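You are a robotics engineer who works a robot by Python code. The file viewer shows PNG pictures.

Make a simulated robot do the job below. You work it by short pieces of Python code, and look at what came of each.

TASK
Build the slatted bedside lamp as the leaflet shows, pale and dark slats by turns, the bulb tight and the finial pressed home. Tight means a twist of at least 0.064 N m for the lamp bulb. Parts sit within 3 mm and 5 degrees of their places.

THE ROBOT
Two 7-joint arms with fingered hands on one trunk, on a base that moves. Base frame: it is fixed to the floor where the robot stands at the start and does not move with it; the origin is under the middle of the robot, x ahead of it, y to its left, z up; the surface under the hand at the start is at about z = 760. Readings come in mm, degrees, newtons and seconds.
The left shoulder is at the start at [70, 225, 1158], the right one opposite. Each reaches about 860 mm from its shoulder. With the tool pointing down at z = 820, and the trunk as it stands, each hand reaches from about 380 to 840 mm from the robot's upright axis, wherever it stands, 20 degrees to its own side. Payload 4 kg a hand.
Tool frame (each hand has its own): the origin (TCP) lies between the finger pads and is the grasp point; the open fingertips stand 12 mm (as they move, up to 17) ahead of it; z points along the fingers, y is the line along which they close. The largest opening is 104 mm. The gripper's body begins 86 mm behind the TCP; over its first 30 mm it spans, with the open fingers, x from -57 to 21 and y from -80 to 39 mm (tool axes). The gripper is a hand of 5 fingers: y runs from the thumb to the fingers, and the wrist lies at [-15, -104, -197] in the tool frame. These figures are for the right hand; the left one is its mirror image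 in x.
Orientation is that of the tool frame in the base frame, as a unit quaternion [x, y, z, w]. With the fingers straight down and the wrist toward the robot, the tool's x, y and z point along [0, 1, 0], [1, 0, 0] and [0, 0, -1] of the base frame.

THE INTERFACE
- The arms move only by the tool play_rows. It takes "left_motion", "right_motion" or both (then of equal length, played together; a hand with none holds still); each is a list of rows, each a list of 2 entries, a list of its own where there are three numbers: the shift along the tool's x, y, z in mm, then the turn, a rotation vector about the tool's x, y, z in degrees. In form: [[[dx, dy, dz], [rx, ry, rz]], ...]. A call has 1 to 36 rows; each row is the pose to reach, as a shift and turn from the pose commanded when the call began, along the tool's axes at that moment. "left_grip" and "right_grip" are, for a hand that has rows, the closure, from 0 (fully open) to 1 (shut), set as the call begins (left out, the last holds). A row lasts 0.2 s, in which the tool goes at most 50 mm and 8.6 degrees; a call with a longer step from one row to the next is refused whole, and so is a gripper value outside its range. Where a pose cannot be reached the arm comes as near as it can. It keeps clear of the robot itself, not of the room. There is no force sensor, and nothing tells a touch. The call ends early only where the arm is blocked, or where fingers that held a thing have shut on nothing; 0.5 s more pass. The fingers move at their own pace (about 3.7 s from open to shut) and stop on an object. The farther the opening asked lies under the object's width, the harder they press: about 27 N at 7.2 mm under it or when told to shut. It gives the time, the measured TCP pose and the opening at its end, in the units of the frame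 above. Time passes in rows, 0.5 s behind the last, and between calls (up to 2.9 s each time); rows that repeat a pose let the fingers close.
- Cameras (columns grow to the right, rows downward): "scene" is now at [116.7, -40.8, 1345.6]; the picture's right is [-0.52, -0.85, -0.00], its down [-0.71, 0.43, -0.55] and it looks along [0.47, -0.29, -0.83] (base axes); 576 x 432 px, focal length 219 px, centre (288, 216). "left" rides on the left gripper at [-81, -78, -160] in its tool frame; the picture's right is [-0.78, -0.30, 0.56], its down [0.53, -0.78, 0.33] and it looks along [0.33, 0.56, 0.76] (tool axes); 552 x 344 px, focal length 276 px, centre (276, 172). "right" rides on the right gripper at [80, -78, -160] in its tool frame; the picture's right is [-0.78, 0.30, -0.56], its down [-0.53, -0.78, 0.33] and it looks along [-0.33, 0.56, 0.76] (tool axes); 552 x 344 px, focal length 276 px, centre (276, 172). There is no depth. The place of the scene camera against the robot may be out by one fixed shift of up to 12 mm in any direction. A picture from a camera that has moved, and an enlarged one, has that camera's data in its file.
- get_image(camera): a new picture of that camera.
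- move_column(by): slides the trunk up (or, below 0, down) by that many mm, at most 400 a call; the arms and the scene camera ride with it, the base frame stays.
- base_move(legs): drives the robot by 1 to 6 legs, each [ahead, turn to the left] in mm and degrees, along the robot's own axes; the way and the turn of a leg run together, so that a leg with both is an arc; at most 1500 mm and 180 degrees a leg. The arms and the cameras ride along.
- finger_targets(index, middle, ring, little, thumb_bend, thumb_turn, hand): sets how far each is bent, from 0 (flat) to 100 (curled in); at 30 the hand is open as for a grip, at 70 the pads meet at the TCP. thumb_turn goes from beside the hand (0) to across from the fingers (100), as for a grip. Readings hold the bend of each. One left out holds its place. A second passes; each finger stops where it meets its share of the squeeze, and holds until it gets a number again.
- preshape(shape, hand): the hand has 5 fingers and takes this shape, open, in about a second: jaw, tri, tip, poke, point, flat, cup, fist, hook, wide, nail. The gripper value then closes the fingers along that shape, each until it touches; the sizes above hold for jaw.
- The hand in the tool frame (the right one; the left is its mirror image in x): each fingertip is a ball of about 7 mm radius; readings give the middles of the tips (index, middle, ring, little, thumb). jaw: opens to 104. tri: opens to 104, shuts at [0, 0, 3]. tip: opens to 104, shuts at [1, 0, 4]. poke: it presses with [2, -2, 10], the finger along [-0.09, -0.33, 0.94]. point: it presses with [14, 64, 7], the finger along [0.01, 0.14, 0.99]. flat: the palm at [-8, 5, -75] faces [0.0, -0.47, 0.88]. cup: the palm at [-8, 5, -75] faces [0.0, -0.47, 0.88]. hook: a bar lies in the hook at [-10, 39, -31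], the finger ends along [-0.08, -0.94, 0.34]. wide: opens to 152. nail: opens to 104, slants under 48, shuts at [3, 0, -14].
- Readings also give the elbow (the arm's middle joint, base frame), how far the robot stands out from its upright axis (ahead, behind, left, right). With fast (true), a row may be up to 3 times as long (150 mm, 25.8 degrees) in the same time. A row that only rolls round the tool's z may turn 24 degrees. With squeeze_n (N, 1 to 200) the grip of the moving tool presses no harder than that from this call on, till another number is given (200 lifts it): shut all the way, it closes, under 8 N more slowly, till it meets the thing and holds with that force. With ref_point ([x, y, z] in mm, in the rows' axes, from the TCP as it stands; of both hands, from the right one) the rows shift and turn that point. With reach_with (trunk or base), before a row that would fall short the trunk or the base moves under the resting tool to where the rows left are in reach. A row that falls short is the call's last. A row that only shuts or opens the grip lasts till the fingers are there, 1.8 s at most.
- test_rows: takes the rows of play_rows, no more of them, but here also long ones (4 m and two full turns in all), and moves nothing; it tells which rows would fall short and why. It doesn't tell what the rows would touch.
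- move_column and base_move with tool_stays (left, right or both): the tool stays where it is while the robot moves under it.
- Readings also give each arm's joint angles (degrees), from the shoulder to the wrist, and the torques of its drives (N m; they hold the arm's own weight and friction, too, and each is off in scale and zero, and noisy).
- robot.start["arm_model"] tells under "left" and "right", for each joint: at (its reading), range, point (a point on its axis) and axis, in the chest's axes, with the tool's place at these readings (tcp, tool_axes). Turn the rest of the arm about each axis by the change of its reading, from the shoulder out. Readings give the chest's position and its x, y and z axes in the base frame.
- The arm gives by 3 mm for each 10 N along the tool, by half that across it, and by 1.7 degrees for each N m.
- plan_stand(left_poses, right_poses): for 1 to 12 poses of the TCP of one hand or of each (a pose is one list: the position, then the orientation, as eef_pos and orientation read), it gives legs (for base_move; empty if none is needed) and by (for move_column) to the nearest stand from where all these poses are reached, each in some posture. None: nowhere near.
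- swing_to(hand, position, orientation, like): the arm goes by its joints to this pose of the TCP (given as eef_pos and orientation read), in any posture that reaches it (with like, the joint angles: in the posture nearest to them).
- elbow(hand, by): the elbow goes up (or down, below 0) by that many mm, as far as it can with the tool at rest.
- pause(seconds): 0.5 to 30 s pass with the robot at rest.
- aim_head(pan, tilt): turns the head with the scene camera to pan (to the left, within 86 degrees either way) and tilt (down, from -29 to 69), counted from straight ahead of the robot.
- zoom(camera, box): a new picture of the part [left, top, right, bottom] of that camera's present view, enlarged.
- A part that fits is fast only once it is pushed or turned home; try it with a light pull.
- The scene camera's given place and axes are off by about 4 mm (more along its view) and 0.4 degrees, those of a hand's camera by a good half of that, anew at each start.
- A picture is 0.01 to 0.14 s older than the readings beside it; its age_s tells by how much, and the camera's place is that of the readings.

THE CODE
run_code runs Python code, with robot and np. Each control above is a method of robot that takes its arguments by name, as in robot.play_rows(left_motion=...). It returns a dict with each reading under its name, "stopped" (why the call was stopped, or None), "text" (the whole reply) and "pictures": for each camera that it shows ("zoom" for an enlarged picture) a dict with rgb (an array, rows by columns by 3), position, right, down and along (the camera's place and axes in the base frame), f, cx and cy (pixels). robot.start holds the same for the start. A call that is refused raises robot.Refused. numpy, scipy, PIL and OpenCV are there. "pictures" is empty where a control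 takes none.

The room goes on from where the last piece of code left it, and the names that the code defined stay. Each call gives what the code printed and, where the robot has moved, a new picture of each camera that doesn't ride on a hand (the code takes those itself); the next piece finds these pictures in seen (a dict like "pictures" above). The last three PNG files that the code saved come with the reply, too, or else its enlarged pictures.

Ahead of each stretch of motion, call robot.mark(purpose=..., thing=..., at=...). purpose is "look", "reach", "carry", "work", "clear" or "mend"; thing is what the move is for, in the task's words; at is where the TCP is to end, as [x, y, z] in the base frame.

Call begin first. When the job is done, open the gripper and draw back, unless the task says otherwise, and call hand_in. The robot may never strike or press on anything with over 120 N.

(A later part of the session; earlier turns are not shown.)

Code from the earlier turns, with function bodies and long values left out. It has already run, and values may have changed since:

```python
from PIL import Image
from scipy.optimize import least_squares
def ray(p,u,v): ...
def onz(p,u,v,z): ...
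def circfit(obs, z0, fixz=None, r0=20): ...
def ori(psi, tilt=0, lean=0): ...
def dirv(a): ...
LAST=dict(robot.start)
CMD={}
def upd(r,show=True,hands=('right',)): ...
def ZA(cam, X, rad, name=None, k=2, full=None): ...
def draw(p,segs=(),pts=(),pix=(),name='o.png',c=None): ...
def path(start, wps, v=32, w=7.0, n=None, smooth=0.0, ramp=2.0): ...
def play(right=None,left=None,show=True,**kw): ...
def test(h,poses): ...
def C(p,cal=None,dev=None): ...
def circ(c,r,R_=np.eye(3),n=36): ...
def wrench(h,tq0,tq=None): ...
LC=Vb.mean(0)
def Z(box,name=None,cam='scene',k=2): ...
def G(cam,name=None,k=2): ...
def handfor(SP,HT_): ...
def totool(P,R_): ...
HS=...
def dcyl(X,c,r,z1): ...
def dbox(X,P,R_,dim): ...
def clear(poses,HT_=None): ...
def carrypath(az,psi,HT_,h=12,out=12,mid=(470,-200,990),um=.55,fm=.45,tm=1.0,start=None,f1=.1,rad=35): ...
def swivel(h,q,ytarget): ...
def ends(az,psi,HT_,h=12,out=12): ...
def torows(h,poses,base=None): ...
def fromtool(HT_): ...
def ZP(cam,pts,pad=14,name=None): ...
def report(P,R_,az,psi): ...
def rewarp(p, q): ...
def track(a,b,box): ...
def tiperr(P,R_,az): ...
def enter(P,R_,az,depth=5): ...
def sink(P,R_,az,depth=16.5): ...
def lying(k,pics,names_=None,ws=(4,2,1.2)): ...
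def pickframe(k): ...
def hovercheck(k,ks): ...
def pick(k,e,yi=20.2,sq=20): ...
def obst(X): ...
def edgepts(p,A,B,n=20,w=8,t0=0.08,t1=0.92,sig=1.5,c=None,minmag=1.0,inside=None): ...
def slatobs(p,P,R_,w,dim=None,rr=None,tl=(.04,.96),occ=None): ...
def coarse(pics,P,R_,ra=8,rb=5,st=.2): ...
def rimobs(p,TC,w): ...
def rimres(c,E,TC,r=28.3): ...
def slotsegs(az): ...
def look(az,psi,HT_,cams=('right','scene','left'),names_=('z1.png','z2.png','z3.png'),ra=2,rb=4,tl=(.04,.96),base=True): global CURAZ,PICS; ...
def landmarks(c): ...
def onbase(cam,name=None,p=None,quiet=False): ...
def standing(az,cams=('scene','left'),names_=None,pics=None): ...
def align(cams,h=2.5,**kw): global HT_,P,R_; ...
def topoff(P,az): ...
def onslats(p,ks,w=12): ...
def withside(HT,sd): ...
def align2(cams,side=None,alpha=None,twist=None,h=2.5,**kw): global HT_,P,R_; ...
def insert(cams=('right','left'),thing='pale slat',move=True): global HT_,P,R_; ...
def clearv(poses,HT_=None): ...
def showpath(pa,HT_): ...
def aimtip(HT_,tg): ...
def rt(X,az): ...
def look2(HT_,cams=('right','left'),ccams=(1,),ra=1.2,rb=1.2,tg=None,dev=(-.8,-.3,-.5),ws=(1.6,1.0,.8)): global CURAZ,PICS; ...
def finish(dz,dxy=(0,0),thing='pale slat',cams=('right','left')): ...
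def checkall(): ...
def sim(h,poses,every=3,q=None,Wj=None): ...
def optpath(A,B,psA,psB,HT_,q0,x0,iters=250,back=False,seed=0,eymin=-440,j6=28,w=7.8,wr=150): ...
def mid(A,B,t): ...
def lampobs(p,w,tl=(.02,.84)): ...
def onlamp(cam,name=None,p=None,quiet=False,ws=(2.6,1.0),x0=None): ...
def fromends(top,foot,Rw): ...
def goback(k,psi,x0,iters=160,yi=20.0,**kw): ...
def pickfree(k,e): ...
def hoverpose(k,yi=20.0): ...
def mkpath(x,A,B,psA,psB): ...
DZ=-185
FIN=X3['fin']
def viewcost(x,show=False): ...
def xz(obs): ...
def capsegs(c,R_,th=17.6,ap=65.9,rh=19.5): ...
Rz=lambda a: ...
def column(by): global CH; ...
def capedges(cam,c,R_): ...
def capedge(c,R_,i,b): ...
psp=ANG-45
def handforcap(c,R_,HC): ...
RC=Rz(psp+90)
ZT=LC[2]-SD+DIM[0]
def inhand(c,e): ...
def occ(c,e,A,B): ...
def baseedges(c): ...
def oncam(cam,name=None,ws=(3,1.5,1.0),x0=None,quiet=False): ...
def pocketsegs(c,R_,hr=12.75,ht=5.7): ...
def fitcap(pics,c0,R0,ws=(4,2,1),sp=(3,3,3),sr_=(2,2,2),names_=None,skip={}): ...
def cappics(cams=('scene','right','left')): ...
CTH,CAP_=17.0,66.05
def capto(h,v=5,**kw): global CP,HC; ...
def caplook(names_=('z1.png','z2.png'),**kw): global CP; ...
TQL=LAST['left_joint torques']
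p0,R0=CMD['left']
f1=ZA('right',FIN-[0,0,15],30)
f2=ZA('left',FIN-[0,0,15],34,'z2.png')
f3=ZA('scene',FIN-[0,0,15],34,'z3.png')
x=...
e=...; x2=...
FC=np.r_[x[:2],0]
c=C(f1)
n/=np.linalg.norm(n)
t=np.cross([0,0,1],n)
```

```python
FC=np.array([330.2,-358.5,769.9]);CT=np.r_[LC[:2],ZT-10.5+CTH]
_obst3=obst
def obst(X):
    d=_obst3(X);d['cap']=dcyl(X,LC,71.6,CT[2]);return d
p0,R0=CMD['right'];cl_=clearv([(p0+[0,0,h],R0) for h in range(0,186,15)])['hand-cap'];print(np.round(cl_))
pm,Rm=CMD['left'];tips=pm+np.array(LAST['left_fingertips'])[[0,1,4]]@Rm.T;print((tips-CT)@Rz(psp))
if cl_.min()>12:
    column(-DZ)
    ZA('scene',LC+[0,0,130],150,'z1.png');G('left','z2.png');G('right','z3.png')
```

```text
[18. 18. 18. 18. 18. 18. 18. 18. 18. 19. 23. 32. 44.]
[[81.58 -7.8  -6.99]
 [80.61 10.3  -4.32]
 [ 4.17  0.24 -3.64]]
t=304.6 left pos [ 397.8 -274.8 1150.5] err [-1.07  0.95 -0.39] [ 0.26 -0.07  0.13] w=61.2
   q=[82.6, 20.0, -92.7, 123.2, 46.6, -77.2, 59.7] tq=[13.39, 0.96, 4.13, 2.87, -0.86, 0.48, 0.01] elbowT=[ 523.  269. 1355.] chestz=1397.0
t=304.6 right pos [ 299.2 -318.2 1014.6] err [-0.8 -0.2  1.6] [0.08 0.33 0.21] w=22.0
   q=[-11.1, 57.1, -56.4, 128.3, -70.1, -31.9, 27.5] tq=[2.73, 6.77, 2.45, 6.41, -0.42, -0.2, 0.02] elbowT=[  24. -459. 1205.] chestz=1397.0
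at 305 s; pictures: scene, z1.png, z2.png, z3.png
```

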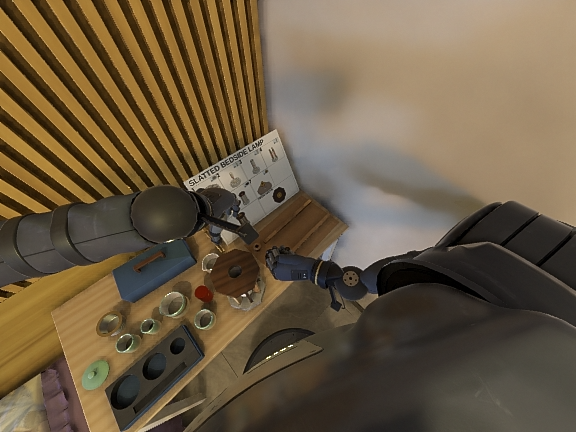

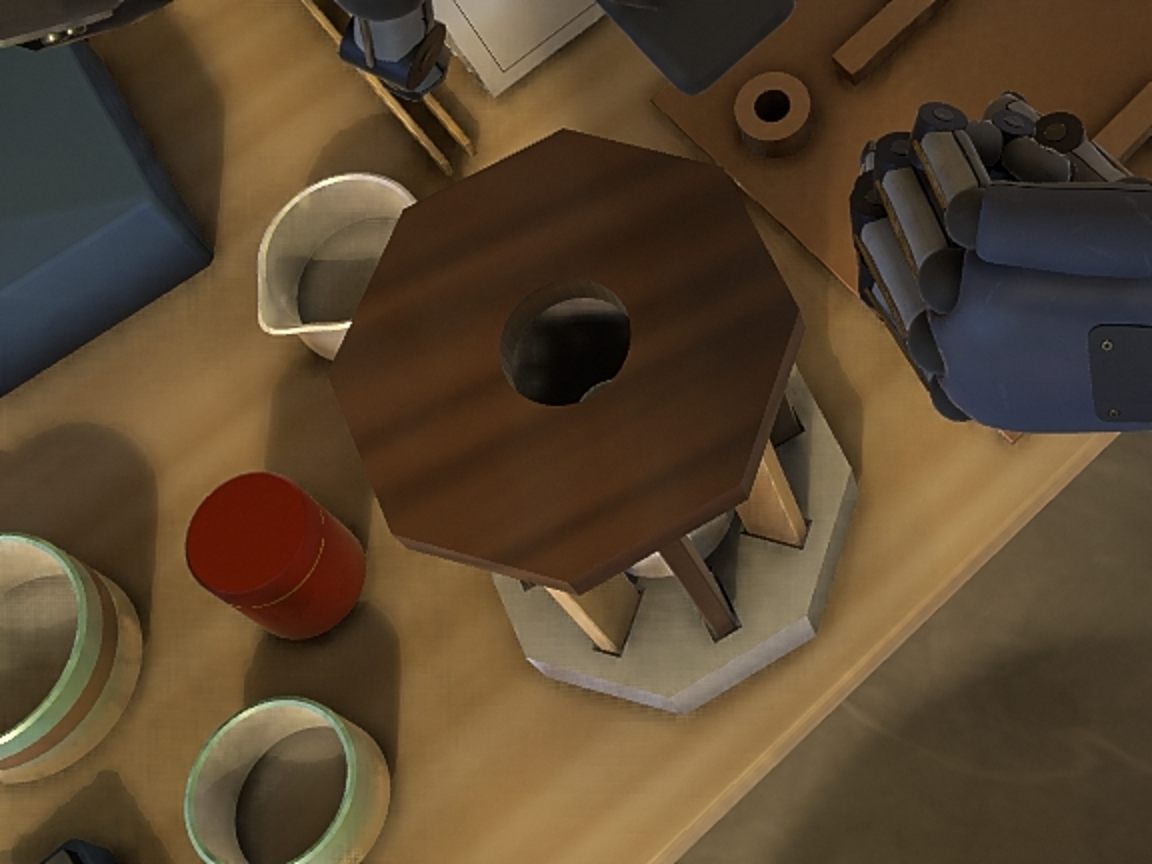

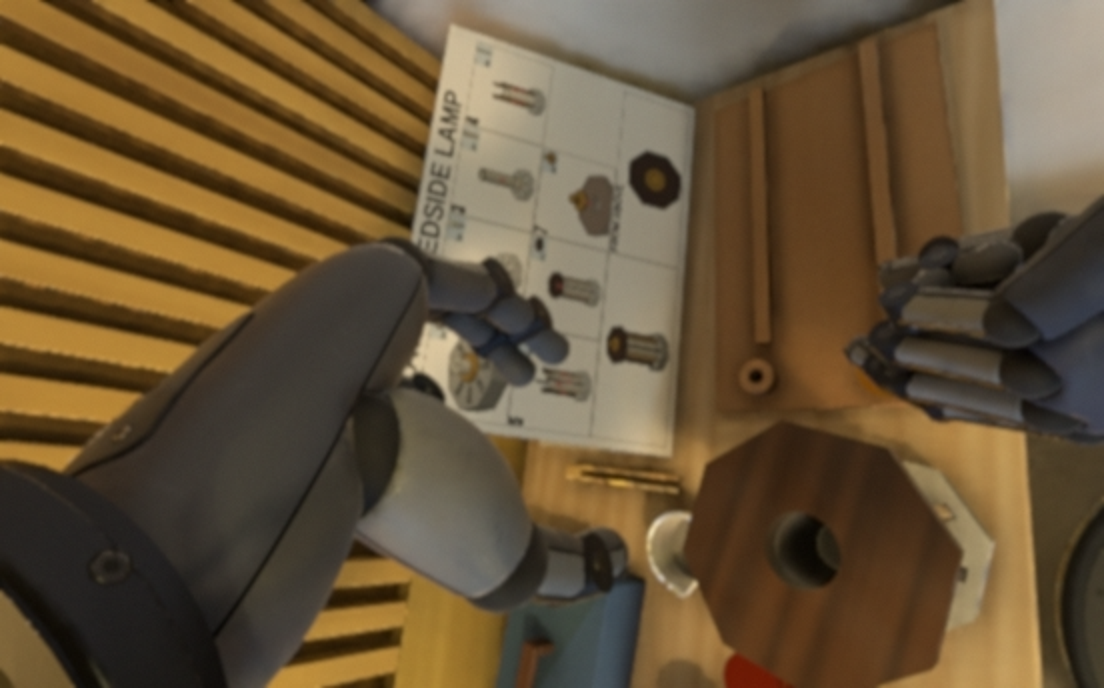

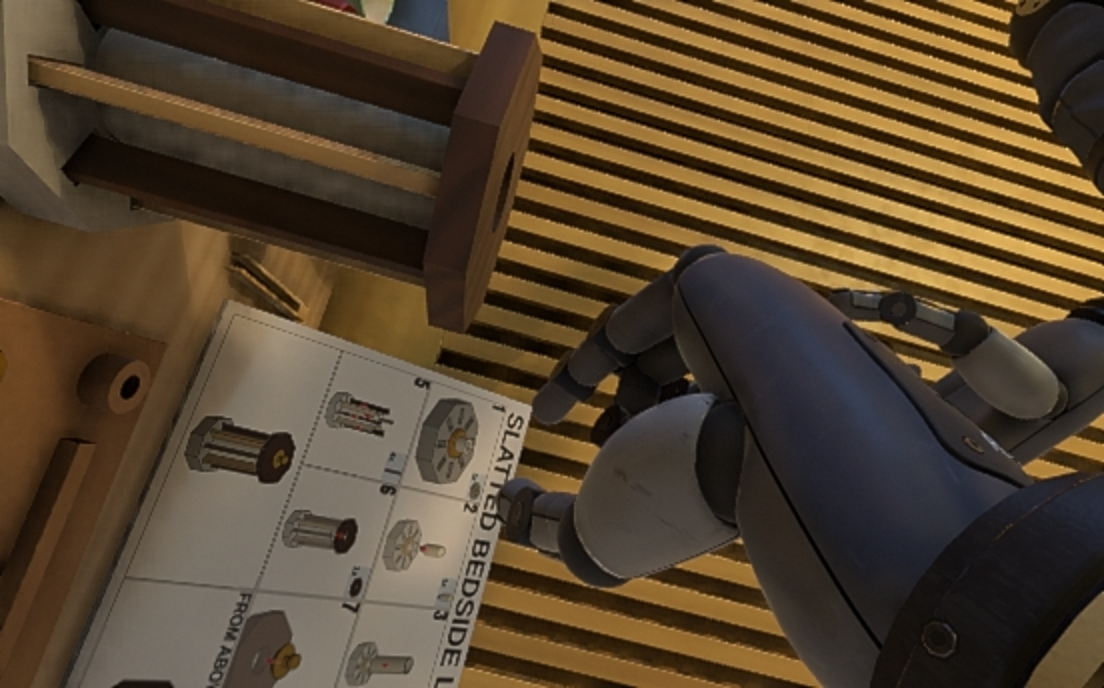

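```python
CL_={'r':np.array([-.78,-.3,.56]),'d':np.array([.53,-.78,.33]),'a':np.array([.33,.56,.76])}
for pos,o in [((592,64,965),(-115,0,-20)),((500,-20,990),(-100,0,-25)),((470,-30,1000),(-90,8,-28)),((480,-20,990),(-90,8,-30))]:
    R1=ori(*o);cam=np.array(pos)+R1@[-81,-78,-160];d=R1.T@(CT-cam);z=d@CL_['a']
    pl=path(CMD['left'],[(np.array([450,-110,1110.]),mid(CMD['left'],(np.array(pos,float),R1),.6)[1]),(np.array(pos,float),R1)],v=30,smooth=3)
    print(pos,cam.round(),(552+552*(d@CL_['r'])/z).round(),(344+552*(d@CL_['d'])/z).round(),np.linalg.norm(d).round(),len(pl),sim('left',pl,0))
for ps_ in (0,10,20):
    Rf=ori(ps_);Pf=np.r_[FC[:2],785]
    p1=path(CMD['right'],[(np.array([305,-352,900.]),mid(CMD['right'],(Pf,Rf),.75)[1]),(Pf+[0,0,32],Rf,18)],v=26,w=7,smooth=2);s=sim('right',p1,0)
    p2=path((Pf,Rf),[(Pf+[0,0,200],Rf),(np.r_[LC[:2],1015],Rf),(np.r_[LC[:2],975],Rf,10)]);s2=sim('right',p2,0,s['q'])
    print(ps_,len(p1),s,'\n   ',s2,{n:round(float(d.min())) for n,d in clearv(p1+p2[:8]).items() if d.min()<60})
```

```text
(592, 64, 965) [ 573.  214. 1089.] 569.0 80.0 497.0 17 {'ey': 292, 'er': np.float64(0.001), 'mg': 0, 'j6': 17, 'dq': 29, 'q': array([  59.,   76., -106.,   86.,  164.,  -51., -126.]), 'wr': 331}
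(500, -20, 990) [ 444.  130. 1102.] 648.0 169.0 390.0 14 {'ey': 289, 'er': np.float64(0.001), 'mg': 2, 'j6': 3, 'dq': 10, 'q': array([  76.,   76., -133.,  114.,   30.,   21.,   18.]), 'wr': 327}
(470, -30, 1000) [ 368.  108. 1093.] 700.0 171.0 363.0 13 {'ey': 288, 'er': np.float64(0.076), 'mg': 0, 'j6': 18, 'dq': 23, 'q': array([ 26.,  80., -88., 126., -91., -20., 128.]), 'wr': 316}
(480, -20, 990) [ 378.  121. 1078.] 708.0 152.0 370.0 14 {'ey': 287, 'er': np.float64(0.078), 'mg': 0, 'j6': 18, 'dq': 25, 'q': array([  25.,   80.,  -88.,  121., -105.,  -23.,  143.]), 'wr': 315}
0 16 {'ey': -454, 'er': np.float64(0.001), 'mg': 16, 'j6': 31, 'dq': 7, 'q': array([ 15.,  43., -64.,  95.,  16., -31.,  30.]), 'wr': 282} 
    {'ey': -473, 'er': np.float64(0.001), 'mg': 17, 'j6': 28, 'dq': 6, 'q': array([ 25.,  31., -67., 121.,  12., -70.,  40.]), 'wr': 316} {'hand-base': 48, 'hand-fin': -3, 'hand-table': 18, 'hand-slats': 36, 'hand-cap': 20}
10 15 {'ey': -462, 'er': np.float64(0.0), 'mg': 16, 'j6': 25, 'dq': 9, 'q': array([ 24.,  46., -74.,  93.,  27., -25.,  20.]), 'wr': 284} 
    {'ey': -488, 'er': np.float64(0.001), 'mg': 19, 'j6': 22, 'dq': 6, 'q': array([ 33.,  35., -73., 120.,  21., -63.,  35.]), 'wr': 333} {'hand-base': 44, 'hand-fin': -3, 'hand-table': 18, 'hand-slats': 37, 'hand-holder': 58, 'hand-cap': 20}
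20 15 {'ey': -473, 'er': np.float64(0.0), 'mg': 16, 'j6': 18, 'dq': 10, 'q': array([ 36.,  47., -89.,  91.,  41., -18.,   8.]), 'wr': 285} 
    {'ey': -497, 'er': np.float64(0.001), 'mg': 21, 'j6': 15, 'dq': 7, 'q': array([ 43.,  38., -83., 118.,  30., -54.,  30.]), 'wr': 351} {'hand-base': 40, 'hand-fin': -3, 'hand-table': 18, 'hand-slats': 37, 'hand-holder': 55, 'hand-cap': 20}
at 305 s; pictures: none, as the robot has not moved
```

```python
for pos,o in [((480,-30,1000),(-80,8,-12)),((540,-60,990),(-95,0,-15)),((540,-80,985),(-100,-8,-15)),((560,-100,985),(-105,-10,-15)),((520,-50,985),(-85,0,-15))]:
    R1=ori(*o);cam=np.array(pos)+R1@[-81,-78,-160];d=R1.T@(CT-cam);z=d@CL_['a']
    pl=path(CMD['left'],[(mid(CMD['left'],(np.array(pos,float),R1),.55)[0]+[0,0,25],mid(CMD['left'],(np.array(pos,float),R1),.55)[1]),(np.array(pos,float),R1)],v=26,smooth=3)
    print(pos,cam.round(),(552+552*(d@CL_['r'])/z).round(),(344+552*(d@CL_['d'])/z).round(),np.linalg.norm(d).round(),len(pl),sim('left',pl,0))
psf=-5;Rf=ori(psf);Pf=np.r_[FC[:2],785];uf=(FC-LC)*[1,1,0];uf/=np.linalg.norm(uf)
p1=path(CMD['right'],[(np.array([305,-352,905.]),mid(CMD['right'],(Pf,Rf),.7)[1]),(Pf+[0,0,32],Rf,18)],v=26,w=7,smooth=2);s=sim('right',p1,0)
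p2=path((Pf,Rf),[(Pf+[0,0,40],Rf),(np.r_[LC[:2],995]+uf*115,Rf),(np.r_[LC[:2],1012]+uf*40,Rf),(np.r_[LC[:2],996],Rf,10)],smooth=2);s2=sim('right',p2,0,s['q'])
print(len(p1),s,'\n   ',s2,{n:round(float(d.min())) for n,d in clearv(p1+[(Pf,Rf)]+p2[:8]).items() if d.min()<60},np.round(clearv(p1+[(Pf,Rf)])['hand-cap']))
```

```text
(480, -30, 1000) [ 361.   57. 1128.] 711.0 51.0 332.0 14 {'ey': 283, 'er': np.float64(0.0), 'mg': 1, 'j6': 32, 'dq': 6, 'q': array([  52.,   76., -108.,  135.,  -20.,  -32.,   70.]), 'wr': 316}
(540, -60, 990) [ 469.   63. 1124.] 726.0 72.0 343.0 14 {'ey': 287, 'er': np.float64(0.001), 'mg': 10, 'j6': 1, 'dq': 9, 'q': array([  87.,   67., -137.,  113.,   50.,    6.,   12.]), 'wr': 334}
(540, -80, 985) [ 504.   48. 1129.] 701.0 118.0 342.0 14 {'ey': 288, 'er': np.float64(0.0), 'mg': 15, 'j6': 11, 'dq': 34, 'q': array([ 57.,  66., -96., 104., 133., -24., -74.]), 'wr': 336}
(560, -100, 985) [ 541.   29. 1131.] 716.0 120.0 342.0 14 {'ey': 288, 'er': np.float64(0.0), 'mg': 17, 'j6': 19, 'dq': 24, 'q': array([ 57.,  60., -92.,  95., 135., -35., -76.]), 'wr': 337}
(520, -50, 985) [ 429.   59. 1119.] 751.0 57.0 331.0 14 {'ey': 286, 'er': np.float64(0.0), 'mg': 8, 'j6': 8, 'dq': 7, 'q': array([ 49.,  75., -98., 120.,   3.,  -8.,  54.]), 'wr': 332}
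16 {'ey': -453, 'er': np.float64(0.001), 'mg': 16, 'j6': 33, 'dq': 7, 'q': array([ 11.,  41., -59.,  96.,  11., -35.,  35.]), 'wr': 282} 
    {'ey': -447, 'er': np.float64(0.001), 'mg': 16, 'j6': 32, 'dq': 6, 'q': array([ 22.,  28., -63., 124.,  10., -78.,  41.]), 'wr': 309} {'hand-base': 50, 'hand-fin': -3, 'hand-table': 10, 'hand-slats': 37, 'hand-holder': 58, 'hand-cap': 21} [44. 39. 33. 28. 25. 21. 21. 24. 26. 27. 28. 29. 31. 34. 36. 37. 37.]
at 305 s; pictures: none, as the robot has not moved
```

```python
def lcost(x,show=False):
    R1=ori(*x[3:]);pos=x[:3];cam=pos+R1@[-81,-78,-160];d=R1.T@(CT-cam);z=d@CL_['a'];u,v=552+552*(d@CL_['r'])/z,344+552*(d@CL_['d'])/z
    m=mid(CMD['left'],(pos,R1),.55);pl=path(CMD['left'],[(m[0]+[0,0,20],m[1]),(pos,R1)],v=26,smooth=3,n=16);s=sim('left',pl,0)
    el=np.degrees(np.arcsin((cam[2]-CT[2])/np.linalg.norm(d)))
    c=np.linalg.norm(pos-CMD['left'][0])*.02+max(0,el-22)+max(0,25-s['j6'])+max(0,s['dq']-12)+max(0,12-s['mg'])+s['er']*500+.2*(max(0,610-u)+max(0,u-950)+max(0,110-v)+max(0,v-560))+.3*(max(0,230-np.linalg.norm((pos-CT)[:2]))+max(0,940-pos[2]))
    if show: print(x.round(),round(c,1),round(el),round(u),round(v),s)
    return c,pl
best=None
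for x0 in ([590,-120,975,-100,-10,-10],[500,-20,960,-80,8,-8]):
    rs=np.random.RandomState(0);x=np.array(x0,float);b=lcost(x)[0]
    for i in range(350):
        y=x+np.array([20,20,12,5,5,4])*rs.randn(6)*(rs.rand(6)<.5);c=lcost(y)[0]
        if c<b: x,b=y,c
    lcost(x,True)
    if best is None or b<best[0]: best=(b,x)
pl=lcost(best[1])[1]
HS_tip=HS.copy()
HS=np.vstack([HS_tip[4:],[[8,31,4,8],[-9,31,4,8],[0,-31,3,9],[8,40,-14,10],[-9,40,-14,10],[8,44,-38,11],[-9,44,-38,11],[0,-35,-18,11]]])
p1=path(CMD['right'],[(np.array([294,-350,950.]),mid(CMD['right'],(Pf,Rf),.42)[1]),(Pf+[-6,0,70],mid(CMD['right'],(Pf,Rf),.9)[1]),(Pf+[0,0,32],Rf,18)],v=26,w=7,smooth=2,n=16)
print(sim('right',p1,0),{n:round(float(d.min())) for n,d in clearv(p1).items() if d.min()<60});test('right',p1);test('left',pl)
pm,Rm=CMD['right'];print('open finger over cap',pm+Rm@[24,74,11],pm+Rm@[24,74,-40])
```

```text
[ 598. -124.  958. -114.  -37.  -14.] 11.2 22 690 158 {'ey': 287, 'er': np.float64(0.001), 'mg': 21, 'j6': 38, 'dq': 16, 'q': array([ 56.,  28., -83.,  34., 138., -88., -81.]), 'wr': 342}
[465. -13. 983. -72.  -2. -24.] 17.4 22 752 113 {'ey': 282, 'er': np.float64(0.0), 'mg': 1, 'j6': 29, 'dq': 12, 'q': array([ 31.,  79., -99., 127., -71., -29., 121.]), 'wr': 309}
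{'ey': -454, 'er': np.float64(0.001), 'mg': 16, 'j6': 32, 'dq': 7, 'q': array([ 12.,  42., -60.,  96.,  11., -35.,  35.]), 'wr': 283} {'hand-base': 50, 'hand-fin': 18, 'hand-table': 42, 'hand-slats': 37, 'hand-holder': 60, 'hand-cap': 22}
16 rows: every row is in reach
16 rows: every row is in reach
open finger over cap [ 352.28 -262.35  994.48] [ 316.73 -232.17 1015.11]
at 305 s; pictures: scene
```

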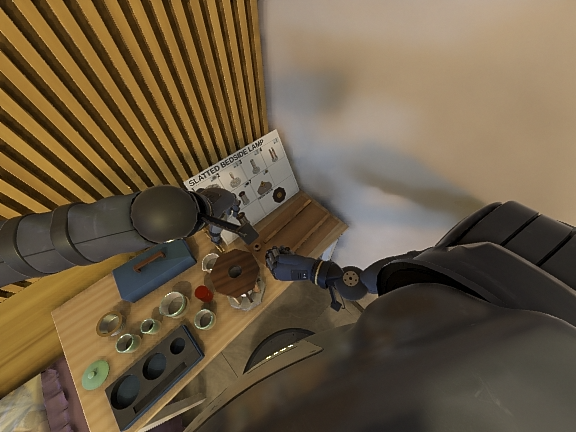

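```python
robot.mark(purpose='reach',thing='finial',at=Pf.round().tolist())
play(right=p1,left=pl)
upd(robot.preshape(shape='tri',hand='right'));print(LAST['right_fingertips'])
PROF=[(17.3,-8),(19.5,-5.9),(25,0),(25,2.4),(8,3.8),(8,12.5),(11,15.6),(11,22),(8.9,24.7)]
def finsegs(c,R_=np.eye(3),idx=(1,2,3,6,8)): return sum([circ(c+R_[:,2]*PROF[i][1],PROF[i][0],R_) for i in idx],[])
r1=Z((150,120,400,344),cam='right');draw(r1,finsegs(FC),name='z1.png');G('left','z2.png');
```

```text
t=308.5 right at [ 331.65 -357.84  819.68] err [1.45 0.66 2.68] [-0.12 -0.09  0.07] w=22.0
   q=[11.7, 41.8, -59.7, 96.9, 10.9, -35.1, 35.1] tq=[6.75, 4.78, 4.03, 5.27, -0.33, 0.58, 0.05] elbowT=[ 123. -415. 1146.] chestz=1397.2
t=308.5 left at [ 597.73 -122.52  958.57] err [0.11 1.48 0.91] [-0.05 -0.13  0.1 ] w=61.2
   q=[55.0, 28.5, -78.7, 35.7, 134.9, -88.2, -80.1] tq=[15.8, 5.61, 1.48, 3.46, 0.37, -0.33, 0.05] elbowT=[ 467.  327. 1226.] chestz=1397.2
t=309.4 right pos [ 330.  -356.7  820.6] err [-0.2  1.8  3.6] [-0.16  0.01  0.06] w=97.7
   q=[11.6, 41.8, -59.7, 96.9, 10.9, -35.1, 35.1] tq=[7.26, 5.23, 3.89, 5.09, -0.23, 0.71, 0.02] elbowT=[ 122. -416. 1147.] chestz=1397.2
[[8.0, 57.6, 2.6], [-8.9, 53.6, 3.8], [-24.7, -6.6, -54.9], [-36.2, -7.2, -62.1], [0.1, -59.3, 2.4]]
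at 309 s; pictures: scene, z1.png, z2.png
```

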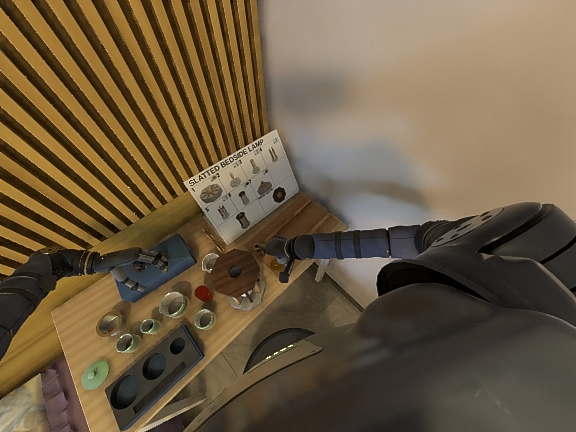

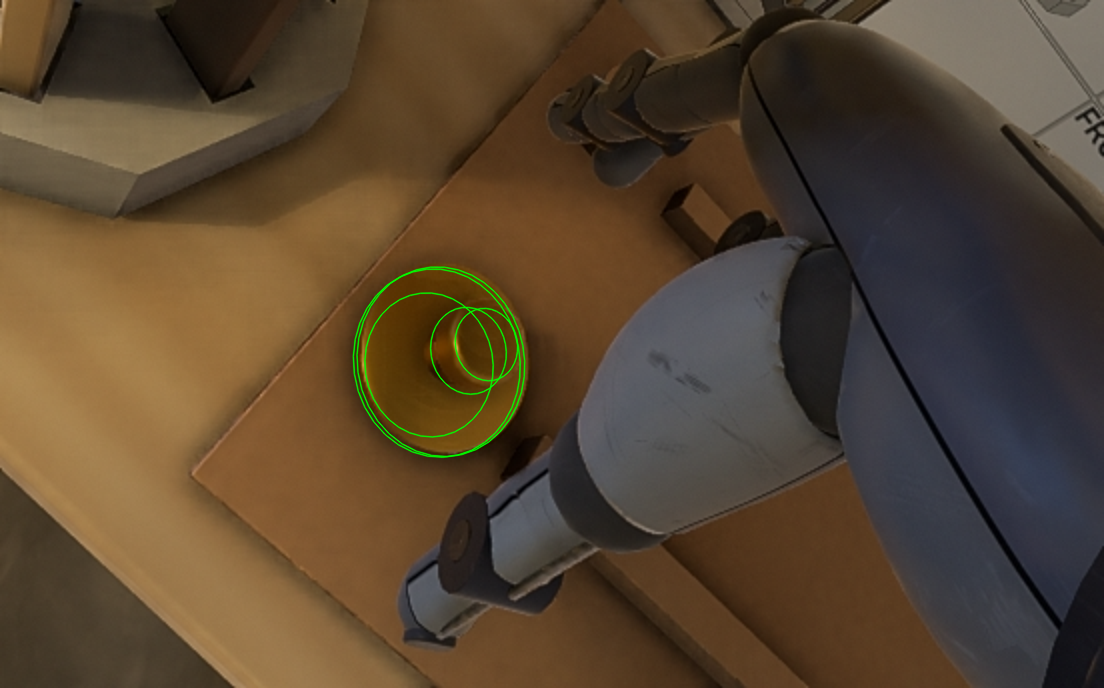

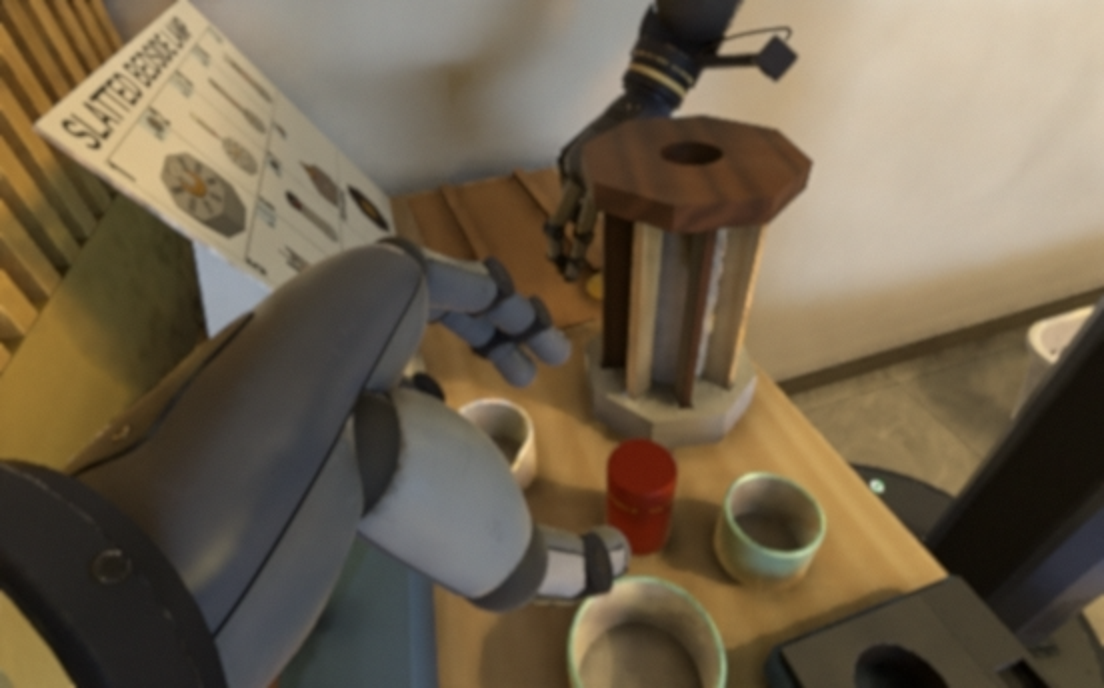

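```python
def flangefit(p,c0,w=2.5,arc=None):
    c=C(p);x=np.array(c0,float)
    for ww in (w,1.0):
        Q=[]
        for a in range(0,360,12):
            d=dirv(a);h=0 if (c['position']-x-d*25)@d>0 else 2.4;A,B=[x+dirv(a+s)*25+[0,0,h] for s in (-3,3)]
            E=edgepts(p,A,B,n=1,t0=.5,t1=.5,w=ww*c['f']/((A-c['position'])@c['along']),c=c,minmag=.8)
            if len(E): Q.append(onz(c,*E[0],x[2]+h)[:2])
        Q=np.array(Q);so=least_squares(lambda y:np.linalg.norm(Q-y[:2],axis=1)-y[2],[x[0],x[1],25],loss='cauchy',f_scale=.3);x[:2]=so.x[:2]
    print('flange',so.x,len(Q),np.median(np.abs(so.fun)).round(2));return x
CP=(CT,RC);p=oncam('right');c=C(p);tc=c['position']-Rf@[81.3,-78.3,-161.0];print('TCP by camera - cmd',tc-CMD['right'][0])
r1=ZA('right',FC,32);fx=flangefit(r1,FC);print(fx-FC)
e=tc-CMD['right'][0]-(fx-FC);print(e)
```

```text
right dev [-0.37  1.13 -0.53  0.   -0.    0.02] res [-1.7  1.   0.9 -0.6 -0.4 -0.  -0.9] [-0.1  0.2  0.   0.5 -1.3]
TCP by camera - cmd [-0.26  0.53  1.27]
flange [ 330.46 -359.55   24.75] 30 0.15
[ 0.26 -1.05  0.  ]
[-0.52  1.59  1.27]
at 309 s; pictures: 1396_zoom.png, 1398_zoom.png
```

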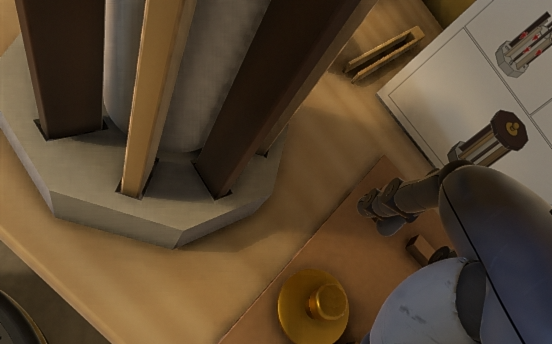

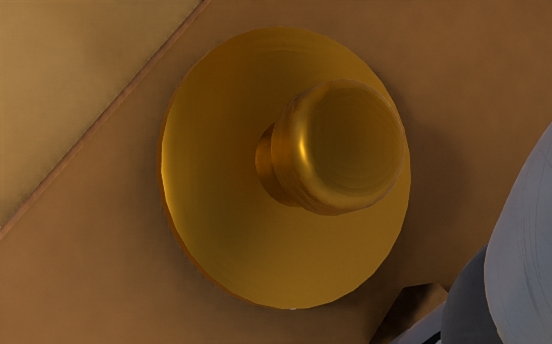

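```python
Pg=np.r_[FC[:2],785.2]-e-Rf[:,1]*1.0
pp=path(CMD['right'],[(Pg,Rf)],v=7,ramp=1.5)
play(right=pp+[pp[-1]]*(16-len(pp)),right_grip=1.0,squeeze_n=20);print(LAST['right_fingertips'])
r1=ZA('right',FC+[0,0,10],42);Image.fromarray((255*(r1['rgb']/255.)**.6).astype(np.uint8)).save('z1.png');ZA('scene',FC+[0,0,10],50,'z2.png');
```

```text
t=313.2 right at [ 330.71 -359.65  785.96] err [1.   0.35 2.03] [-0.1  -0.09  0.11] w=24.8
   q=[11.1, 38.6, -59.9, 89.3, 9.5, -29.9, 34.4] tq=[6.7, 4.68, 3.57, 4.51, -0.23, 0.7, 0.03] elbowT=[ 124. -401. 1136.] chestz=1397.2
[[8.1, 35.8, 5.0], [-9.2, 2.1, 0.3], [-25.0, -6.7, -62.7], [-36.0, -7.4, -68.2], [2.2, -3.5, -2.6]]
at 313 s; pictures: scene, z1.png, z2.png
```

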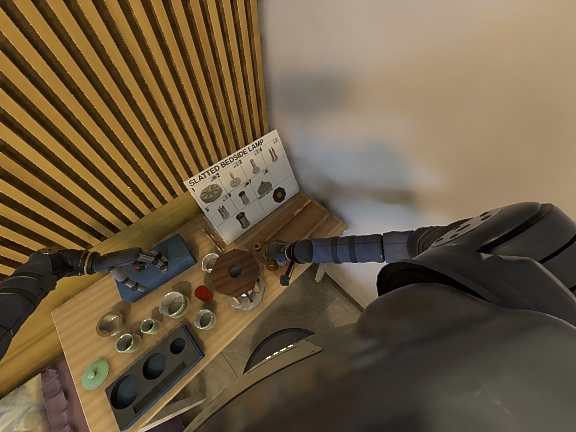

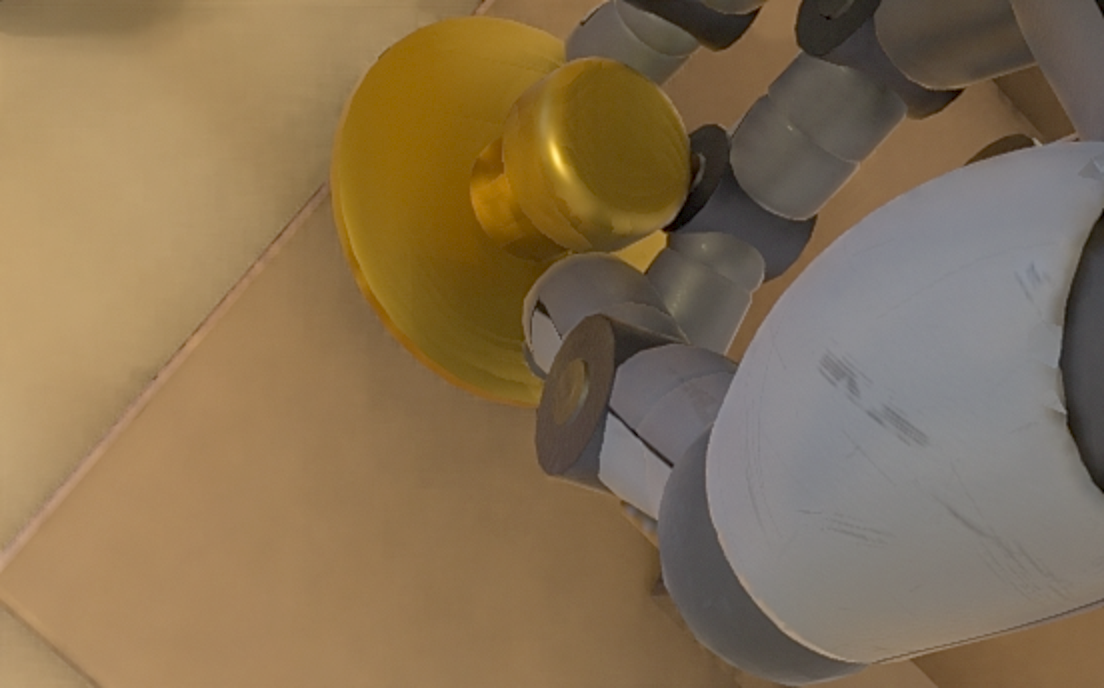

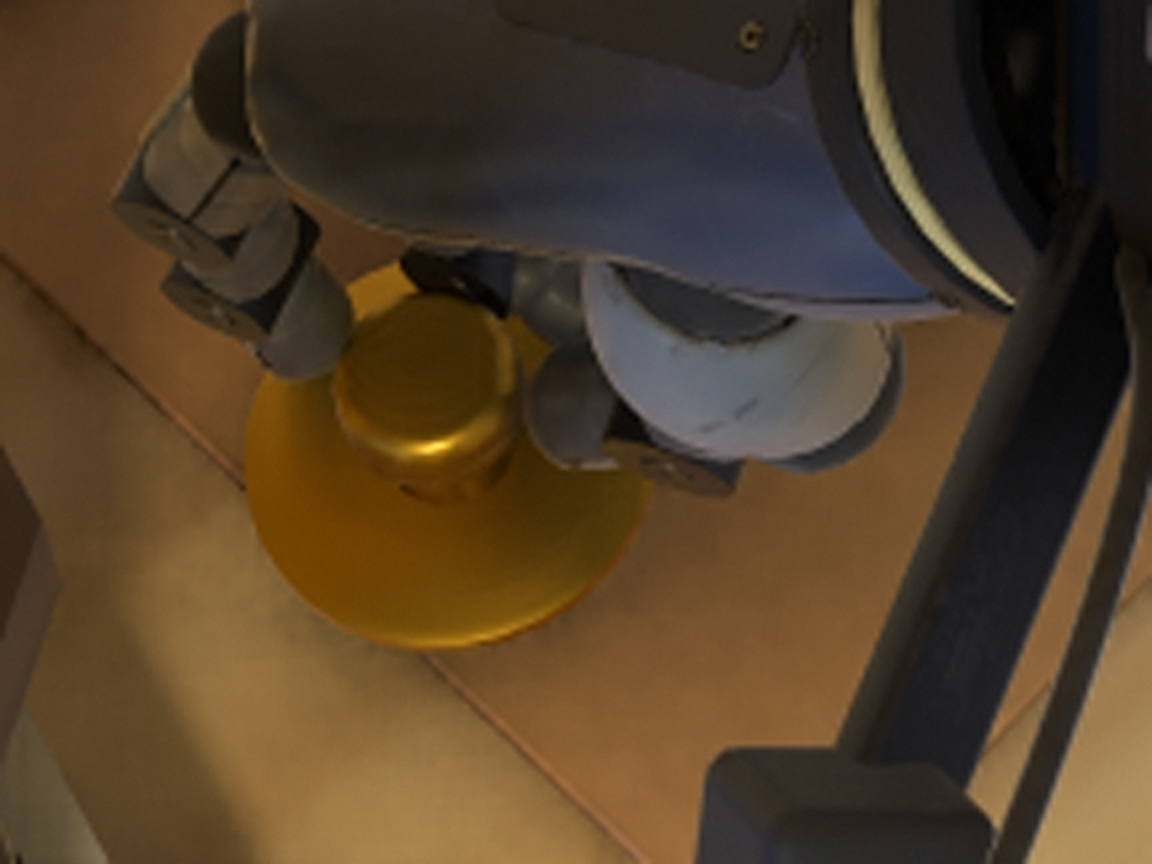

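```python
robot.mark(purpose='mend',thing='finial',at=Pg.round().tolist())
play(right=[(Pg+[0,0,1],Rf)]*5,right_grip=0.36);print(LAST['right_fingertips'])
r1=ZA('right',FC+Rf@[10,10,-10],48);Image.fromarray((255*(r1['rgb']/255.)**.6).astype(np.uint8)).save('z1.png');s1=ZA('scene',FC+Rf@[10,10,-10],50,'z2.png');
```

```text
t=315.0 right at [ 330.87 -359.54  786.09] err [1.15 0.46 1.16] [-0.1  -0.04  0.12] w=66.9
   q=[11.1, 38.6, -60.0, 89.3, 9.5, -30.1, 34.4] tq=[7.17, 4.84, 3.63, 4.86, -0.22, 0.68, 0.02] elbowT=[ 127. -399. 1138.] chestz=1397.2
[[9.2, 40.5, 4.6], [-9.2, 41.0, 3.8], [-25.1, -7.5, -55.4], [-36.8, -8.1, -61.4], [0.4, -42.4, 2.7]]
at 315 s; pictures: scene, z1.png, z2.png
```

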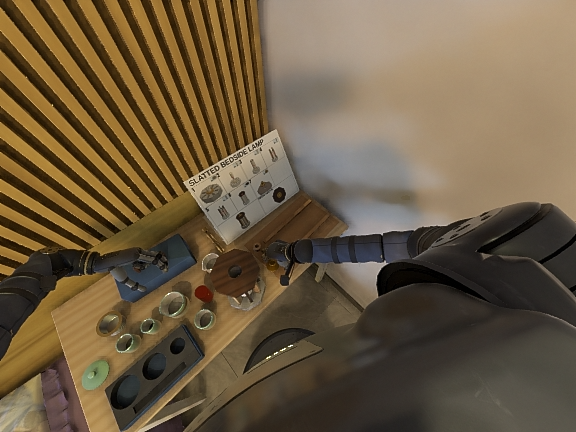

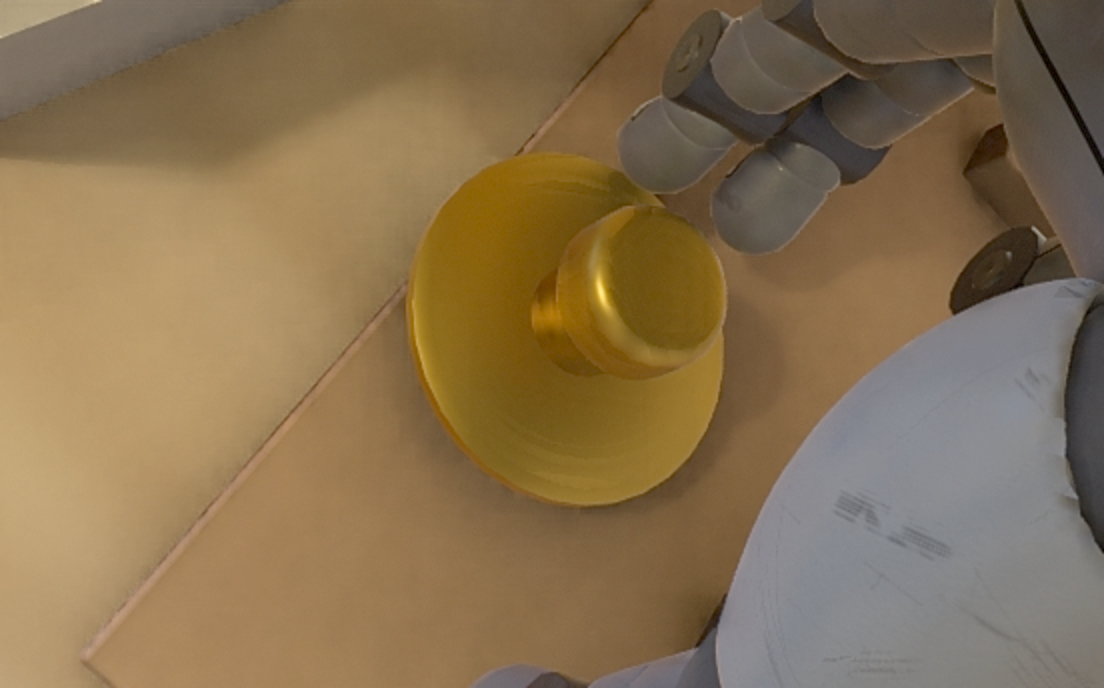

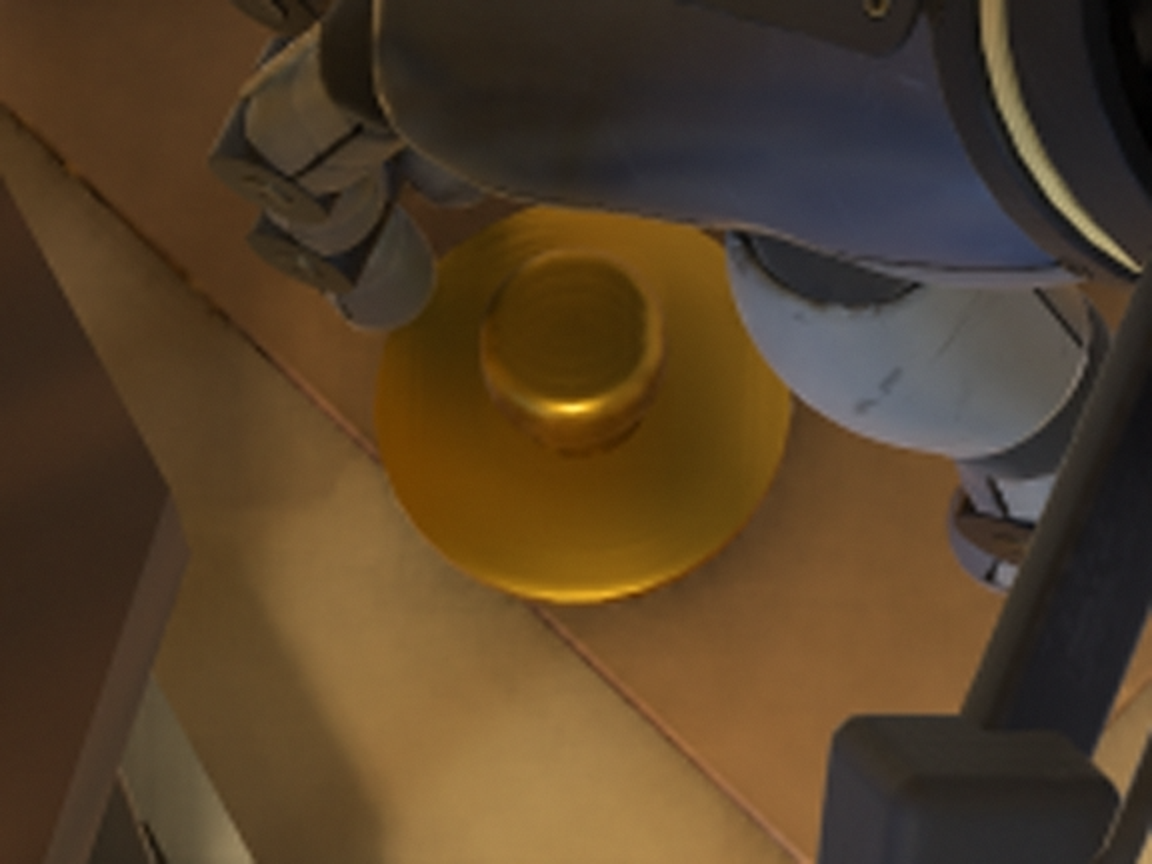

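```python
p=oncam('right');c=C(p);tc=c['position']-Rf@[81.3,-78.3,-161.0];print('TCP by camera - cmd',tc-CMD['right'][0])
x,e_=circfit([(r1,[(540,152),(432,215),(722,365),(690,455),(620,172)])],772.3,fixz=772.3,r0=25);print(x,e_)
xs,e_=circfit([(s1,[(374,410),(392,335),(480,230),(790,420),(700,232)])],772.3,fixz=772.3,r0=25);print(xs,e_)
fx=flangefit(r1,np.r_[x[:2],FC[2]]);print('finial in tool',Rf.T@(fx-tc))
tips=tc+np.array(LAST['right_fingertips'])[[0,1,4]]@Rf.T
for p_,n in ((r1,'z1.png'),(s1,'z2.png')):
    c=C(p_);draw(p_,finsegs(fx)+sum([circ(t,7,np.stack([c['right'],c['down'],c['along']],1)) for t in tips],[]),name=n)
Pg2=CMD['right'][0]+(fx-tc)*[1,1,0]-Rf[:,1]*1.0;print({n:round(float(d.min())) for n,d in clearv([(Pg2,Rf)]).items() if d.min()<50})
```

```text
right dev [ 0.4   1.04 -0.07  0.01  0.02  0.04] res [-1.8  1.   0.9 -0.2 -0.3 -0.9] [-0.   0.  -0.1  0.6 -1.5  0.7 -0.2]
TCP by camera - cmd [ 0.   -0.22  0.06]
[ 343.62 -353.12   25.3   772.3 ] 0.08188876594036287
[ 343.74 -353.12   24.99  772.3 ] 0.26328555183865987
flange [ 344.3  -353.86   24.84] 29 0.19
finial in tool [ 7.6  13.97 15.09]
{'hand-base': 37, 'hand-fin': -3, 'hand-table': 10, 'hand-slats': 40, 'hand-holder': 35, 'hand-cap': 25}
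at 315 s; pictures: z1.png, z2.png
```

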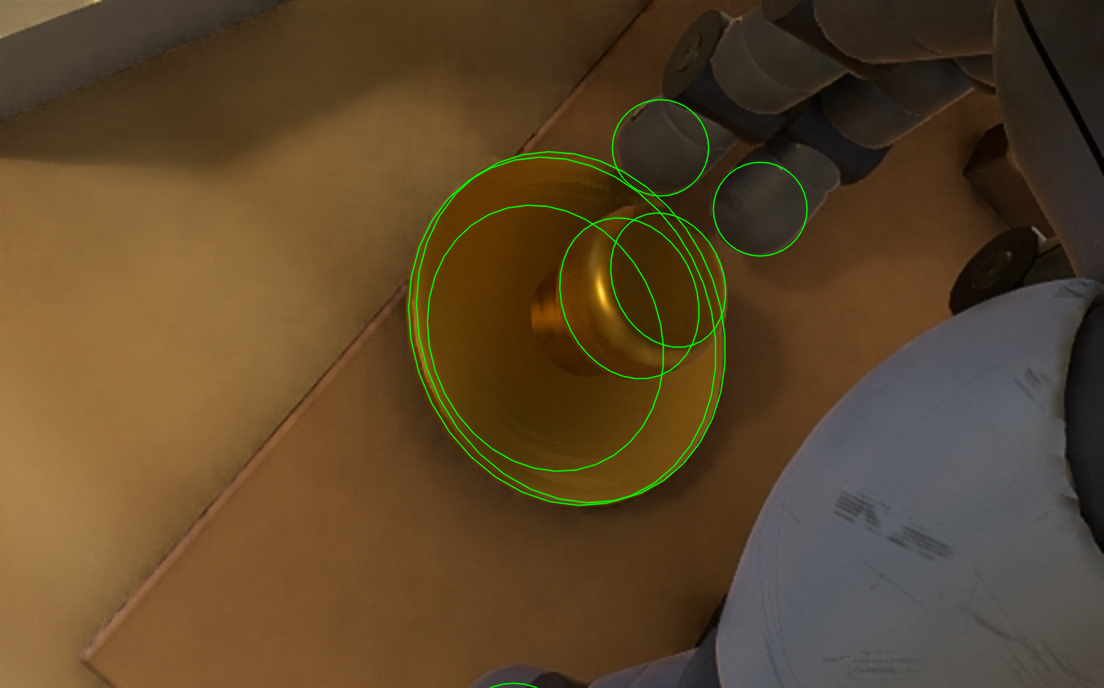

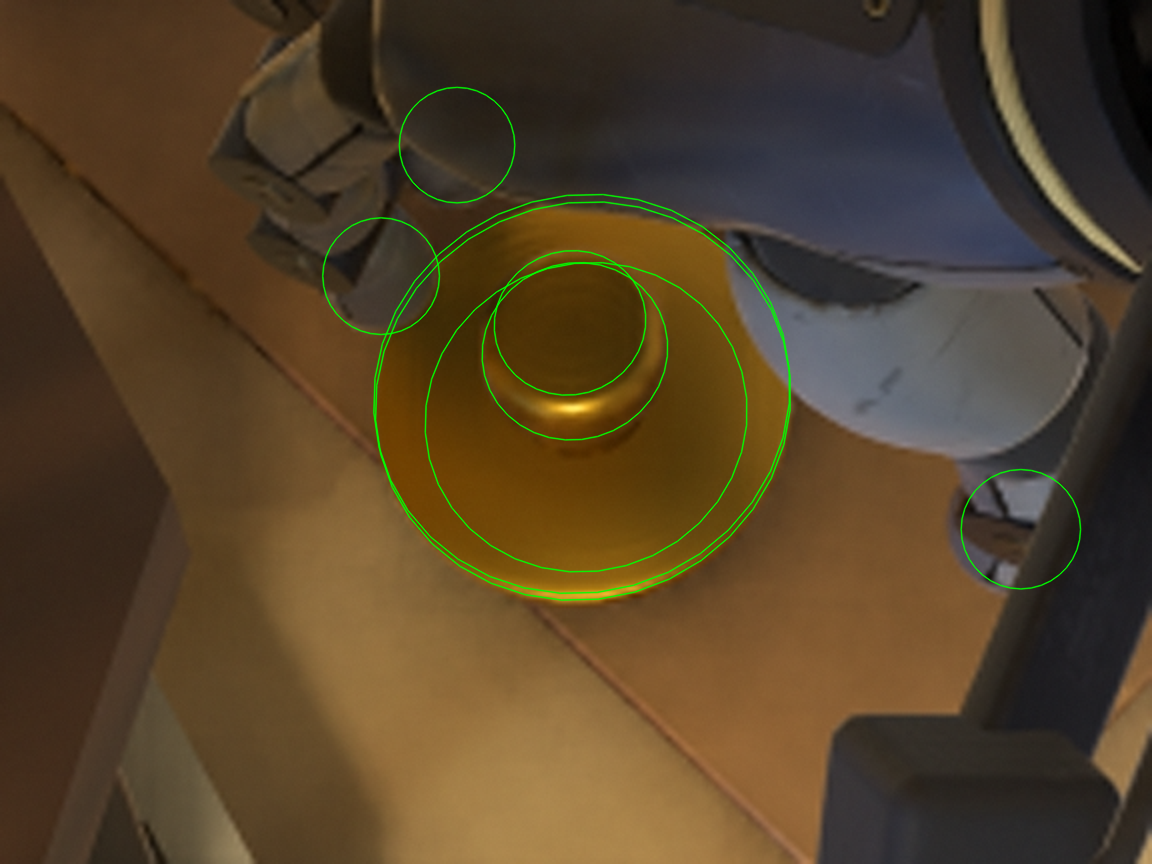

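```python
Pg2=CMD['right'][0]+(fx-tc)*[1,1,0]-Rf[:,1]*1.5-[0,0,.2]
robot.mark(purpose='mend',thing='finial',at=Pg2.round().tolist())
pp=path(CMD['right'],[(Pg2,Rf)],v=8,ramp=1.0)
play(right=pp+[pp[-1]]*(10-len(pp)),right_grip=0.895,squeeze_n=18);print(LAST['right_fingertips'])
def finlook():
    global r1,s1,fx,tc
    p=oncam('right',quiet=True);c=C(p);tc=c['position']-CMD['right'][1]@[81.3,-78.3,-161.0]
    r1=ZA('right',fx+[0,0,10],42);s1=ZA('scene',fx+[0,0,10],45)
    for p_,n in ((r1,'z1.png'),(s1,'z2.png')): draw(dict(p_,rgb=(255*(p_['rgb']/255.)**.6).astype(np.uint8)),finsegs(fx,idx=(3,8)),name=n)
finlook()
```

```text
t=317.5 right at [ 344.4  -353.39  787.79] err [1.6  0.13 3.06] [-0.06 -0.02 -0.01] w=13.2
   q=[12.2, 36.7, -60.2, 88.5, 9.7, -31.3, 33.9] tq=[6.58, 4.04, 3.01, 4.03, -0.24, 0.34, -0.03] elbowT=[ 131. -394. 1132.] chestz=1397.2
[[8.9, 11.8, 3.7], [-8.9, 10.1, 2.9], [-25.9, -6.4, -62.9], [-37.0, -6.3, -68.0], [-0.5, -16.8, 3.0]]
at 317 s; pictures: scene, z1.png, z2.png
```

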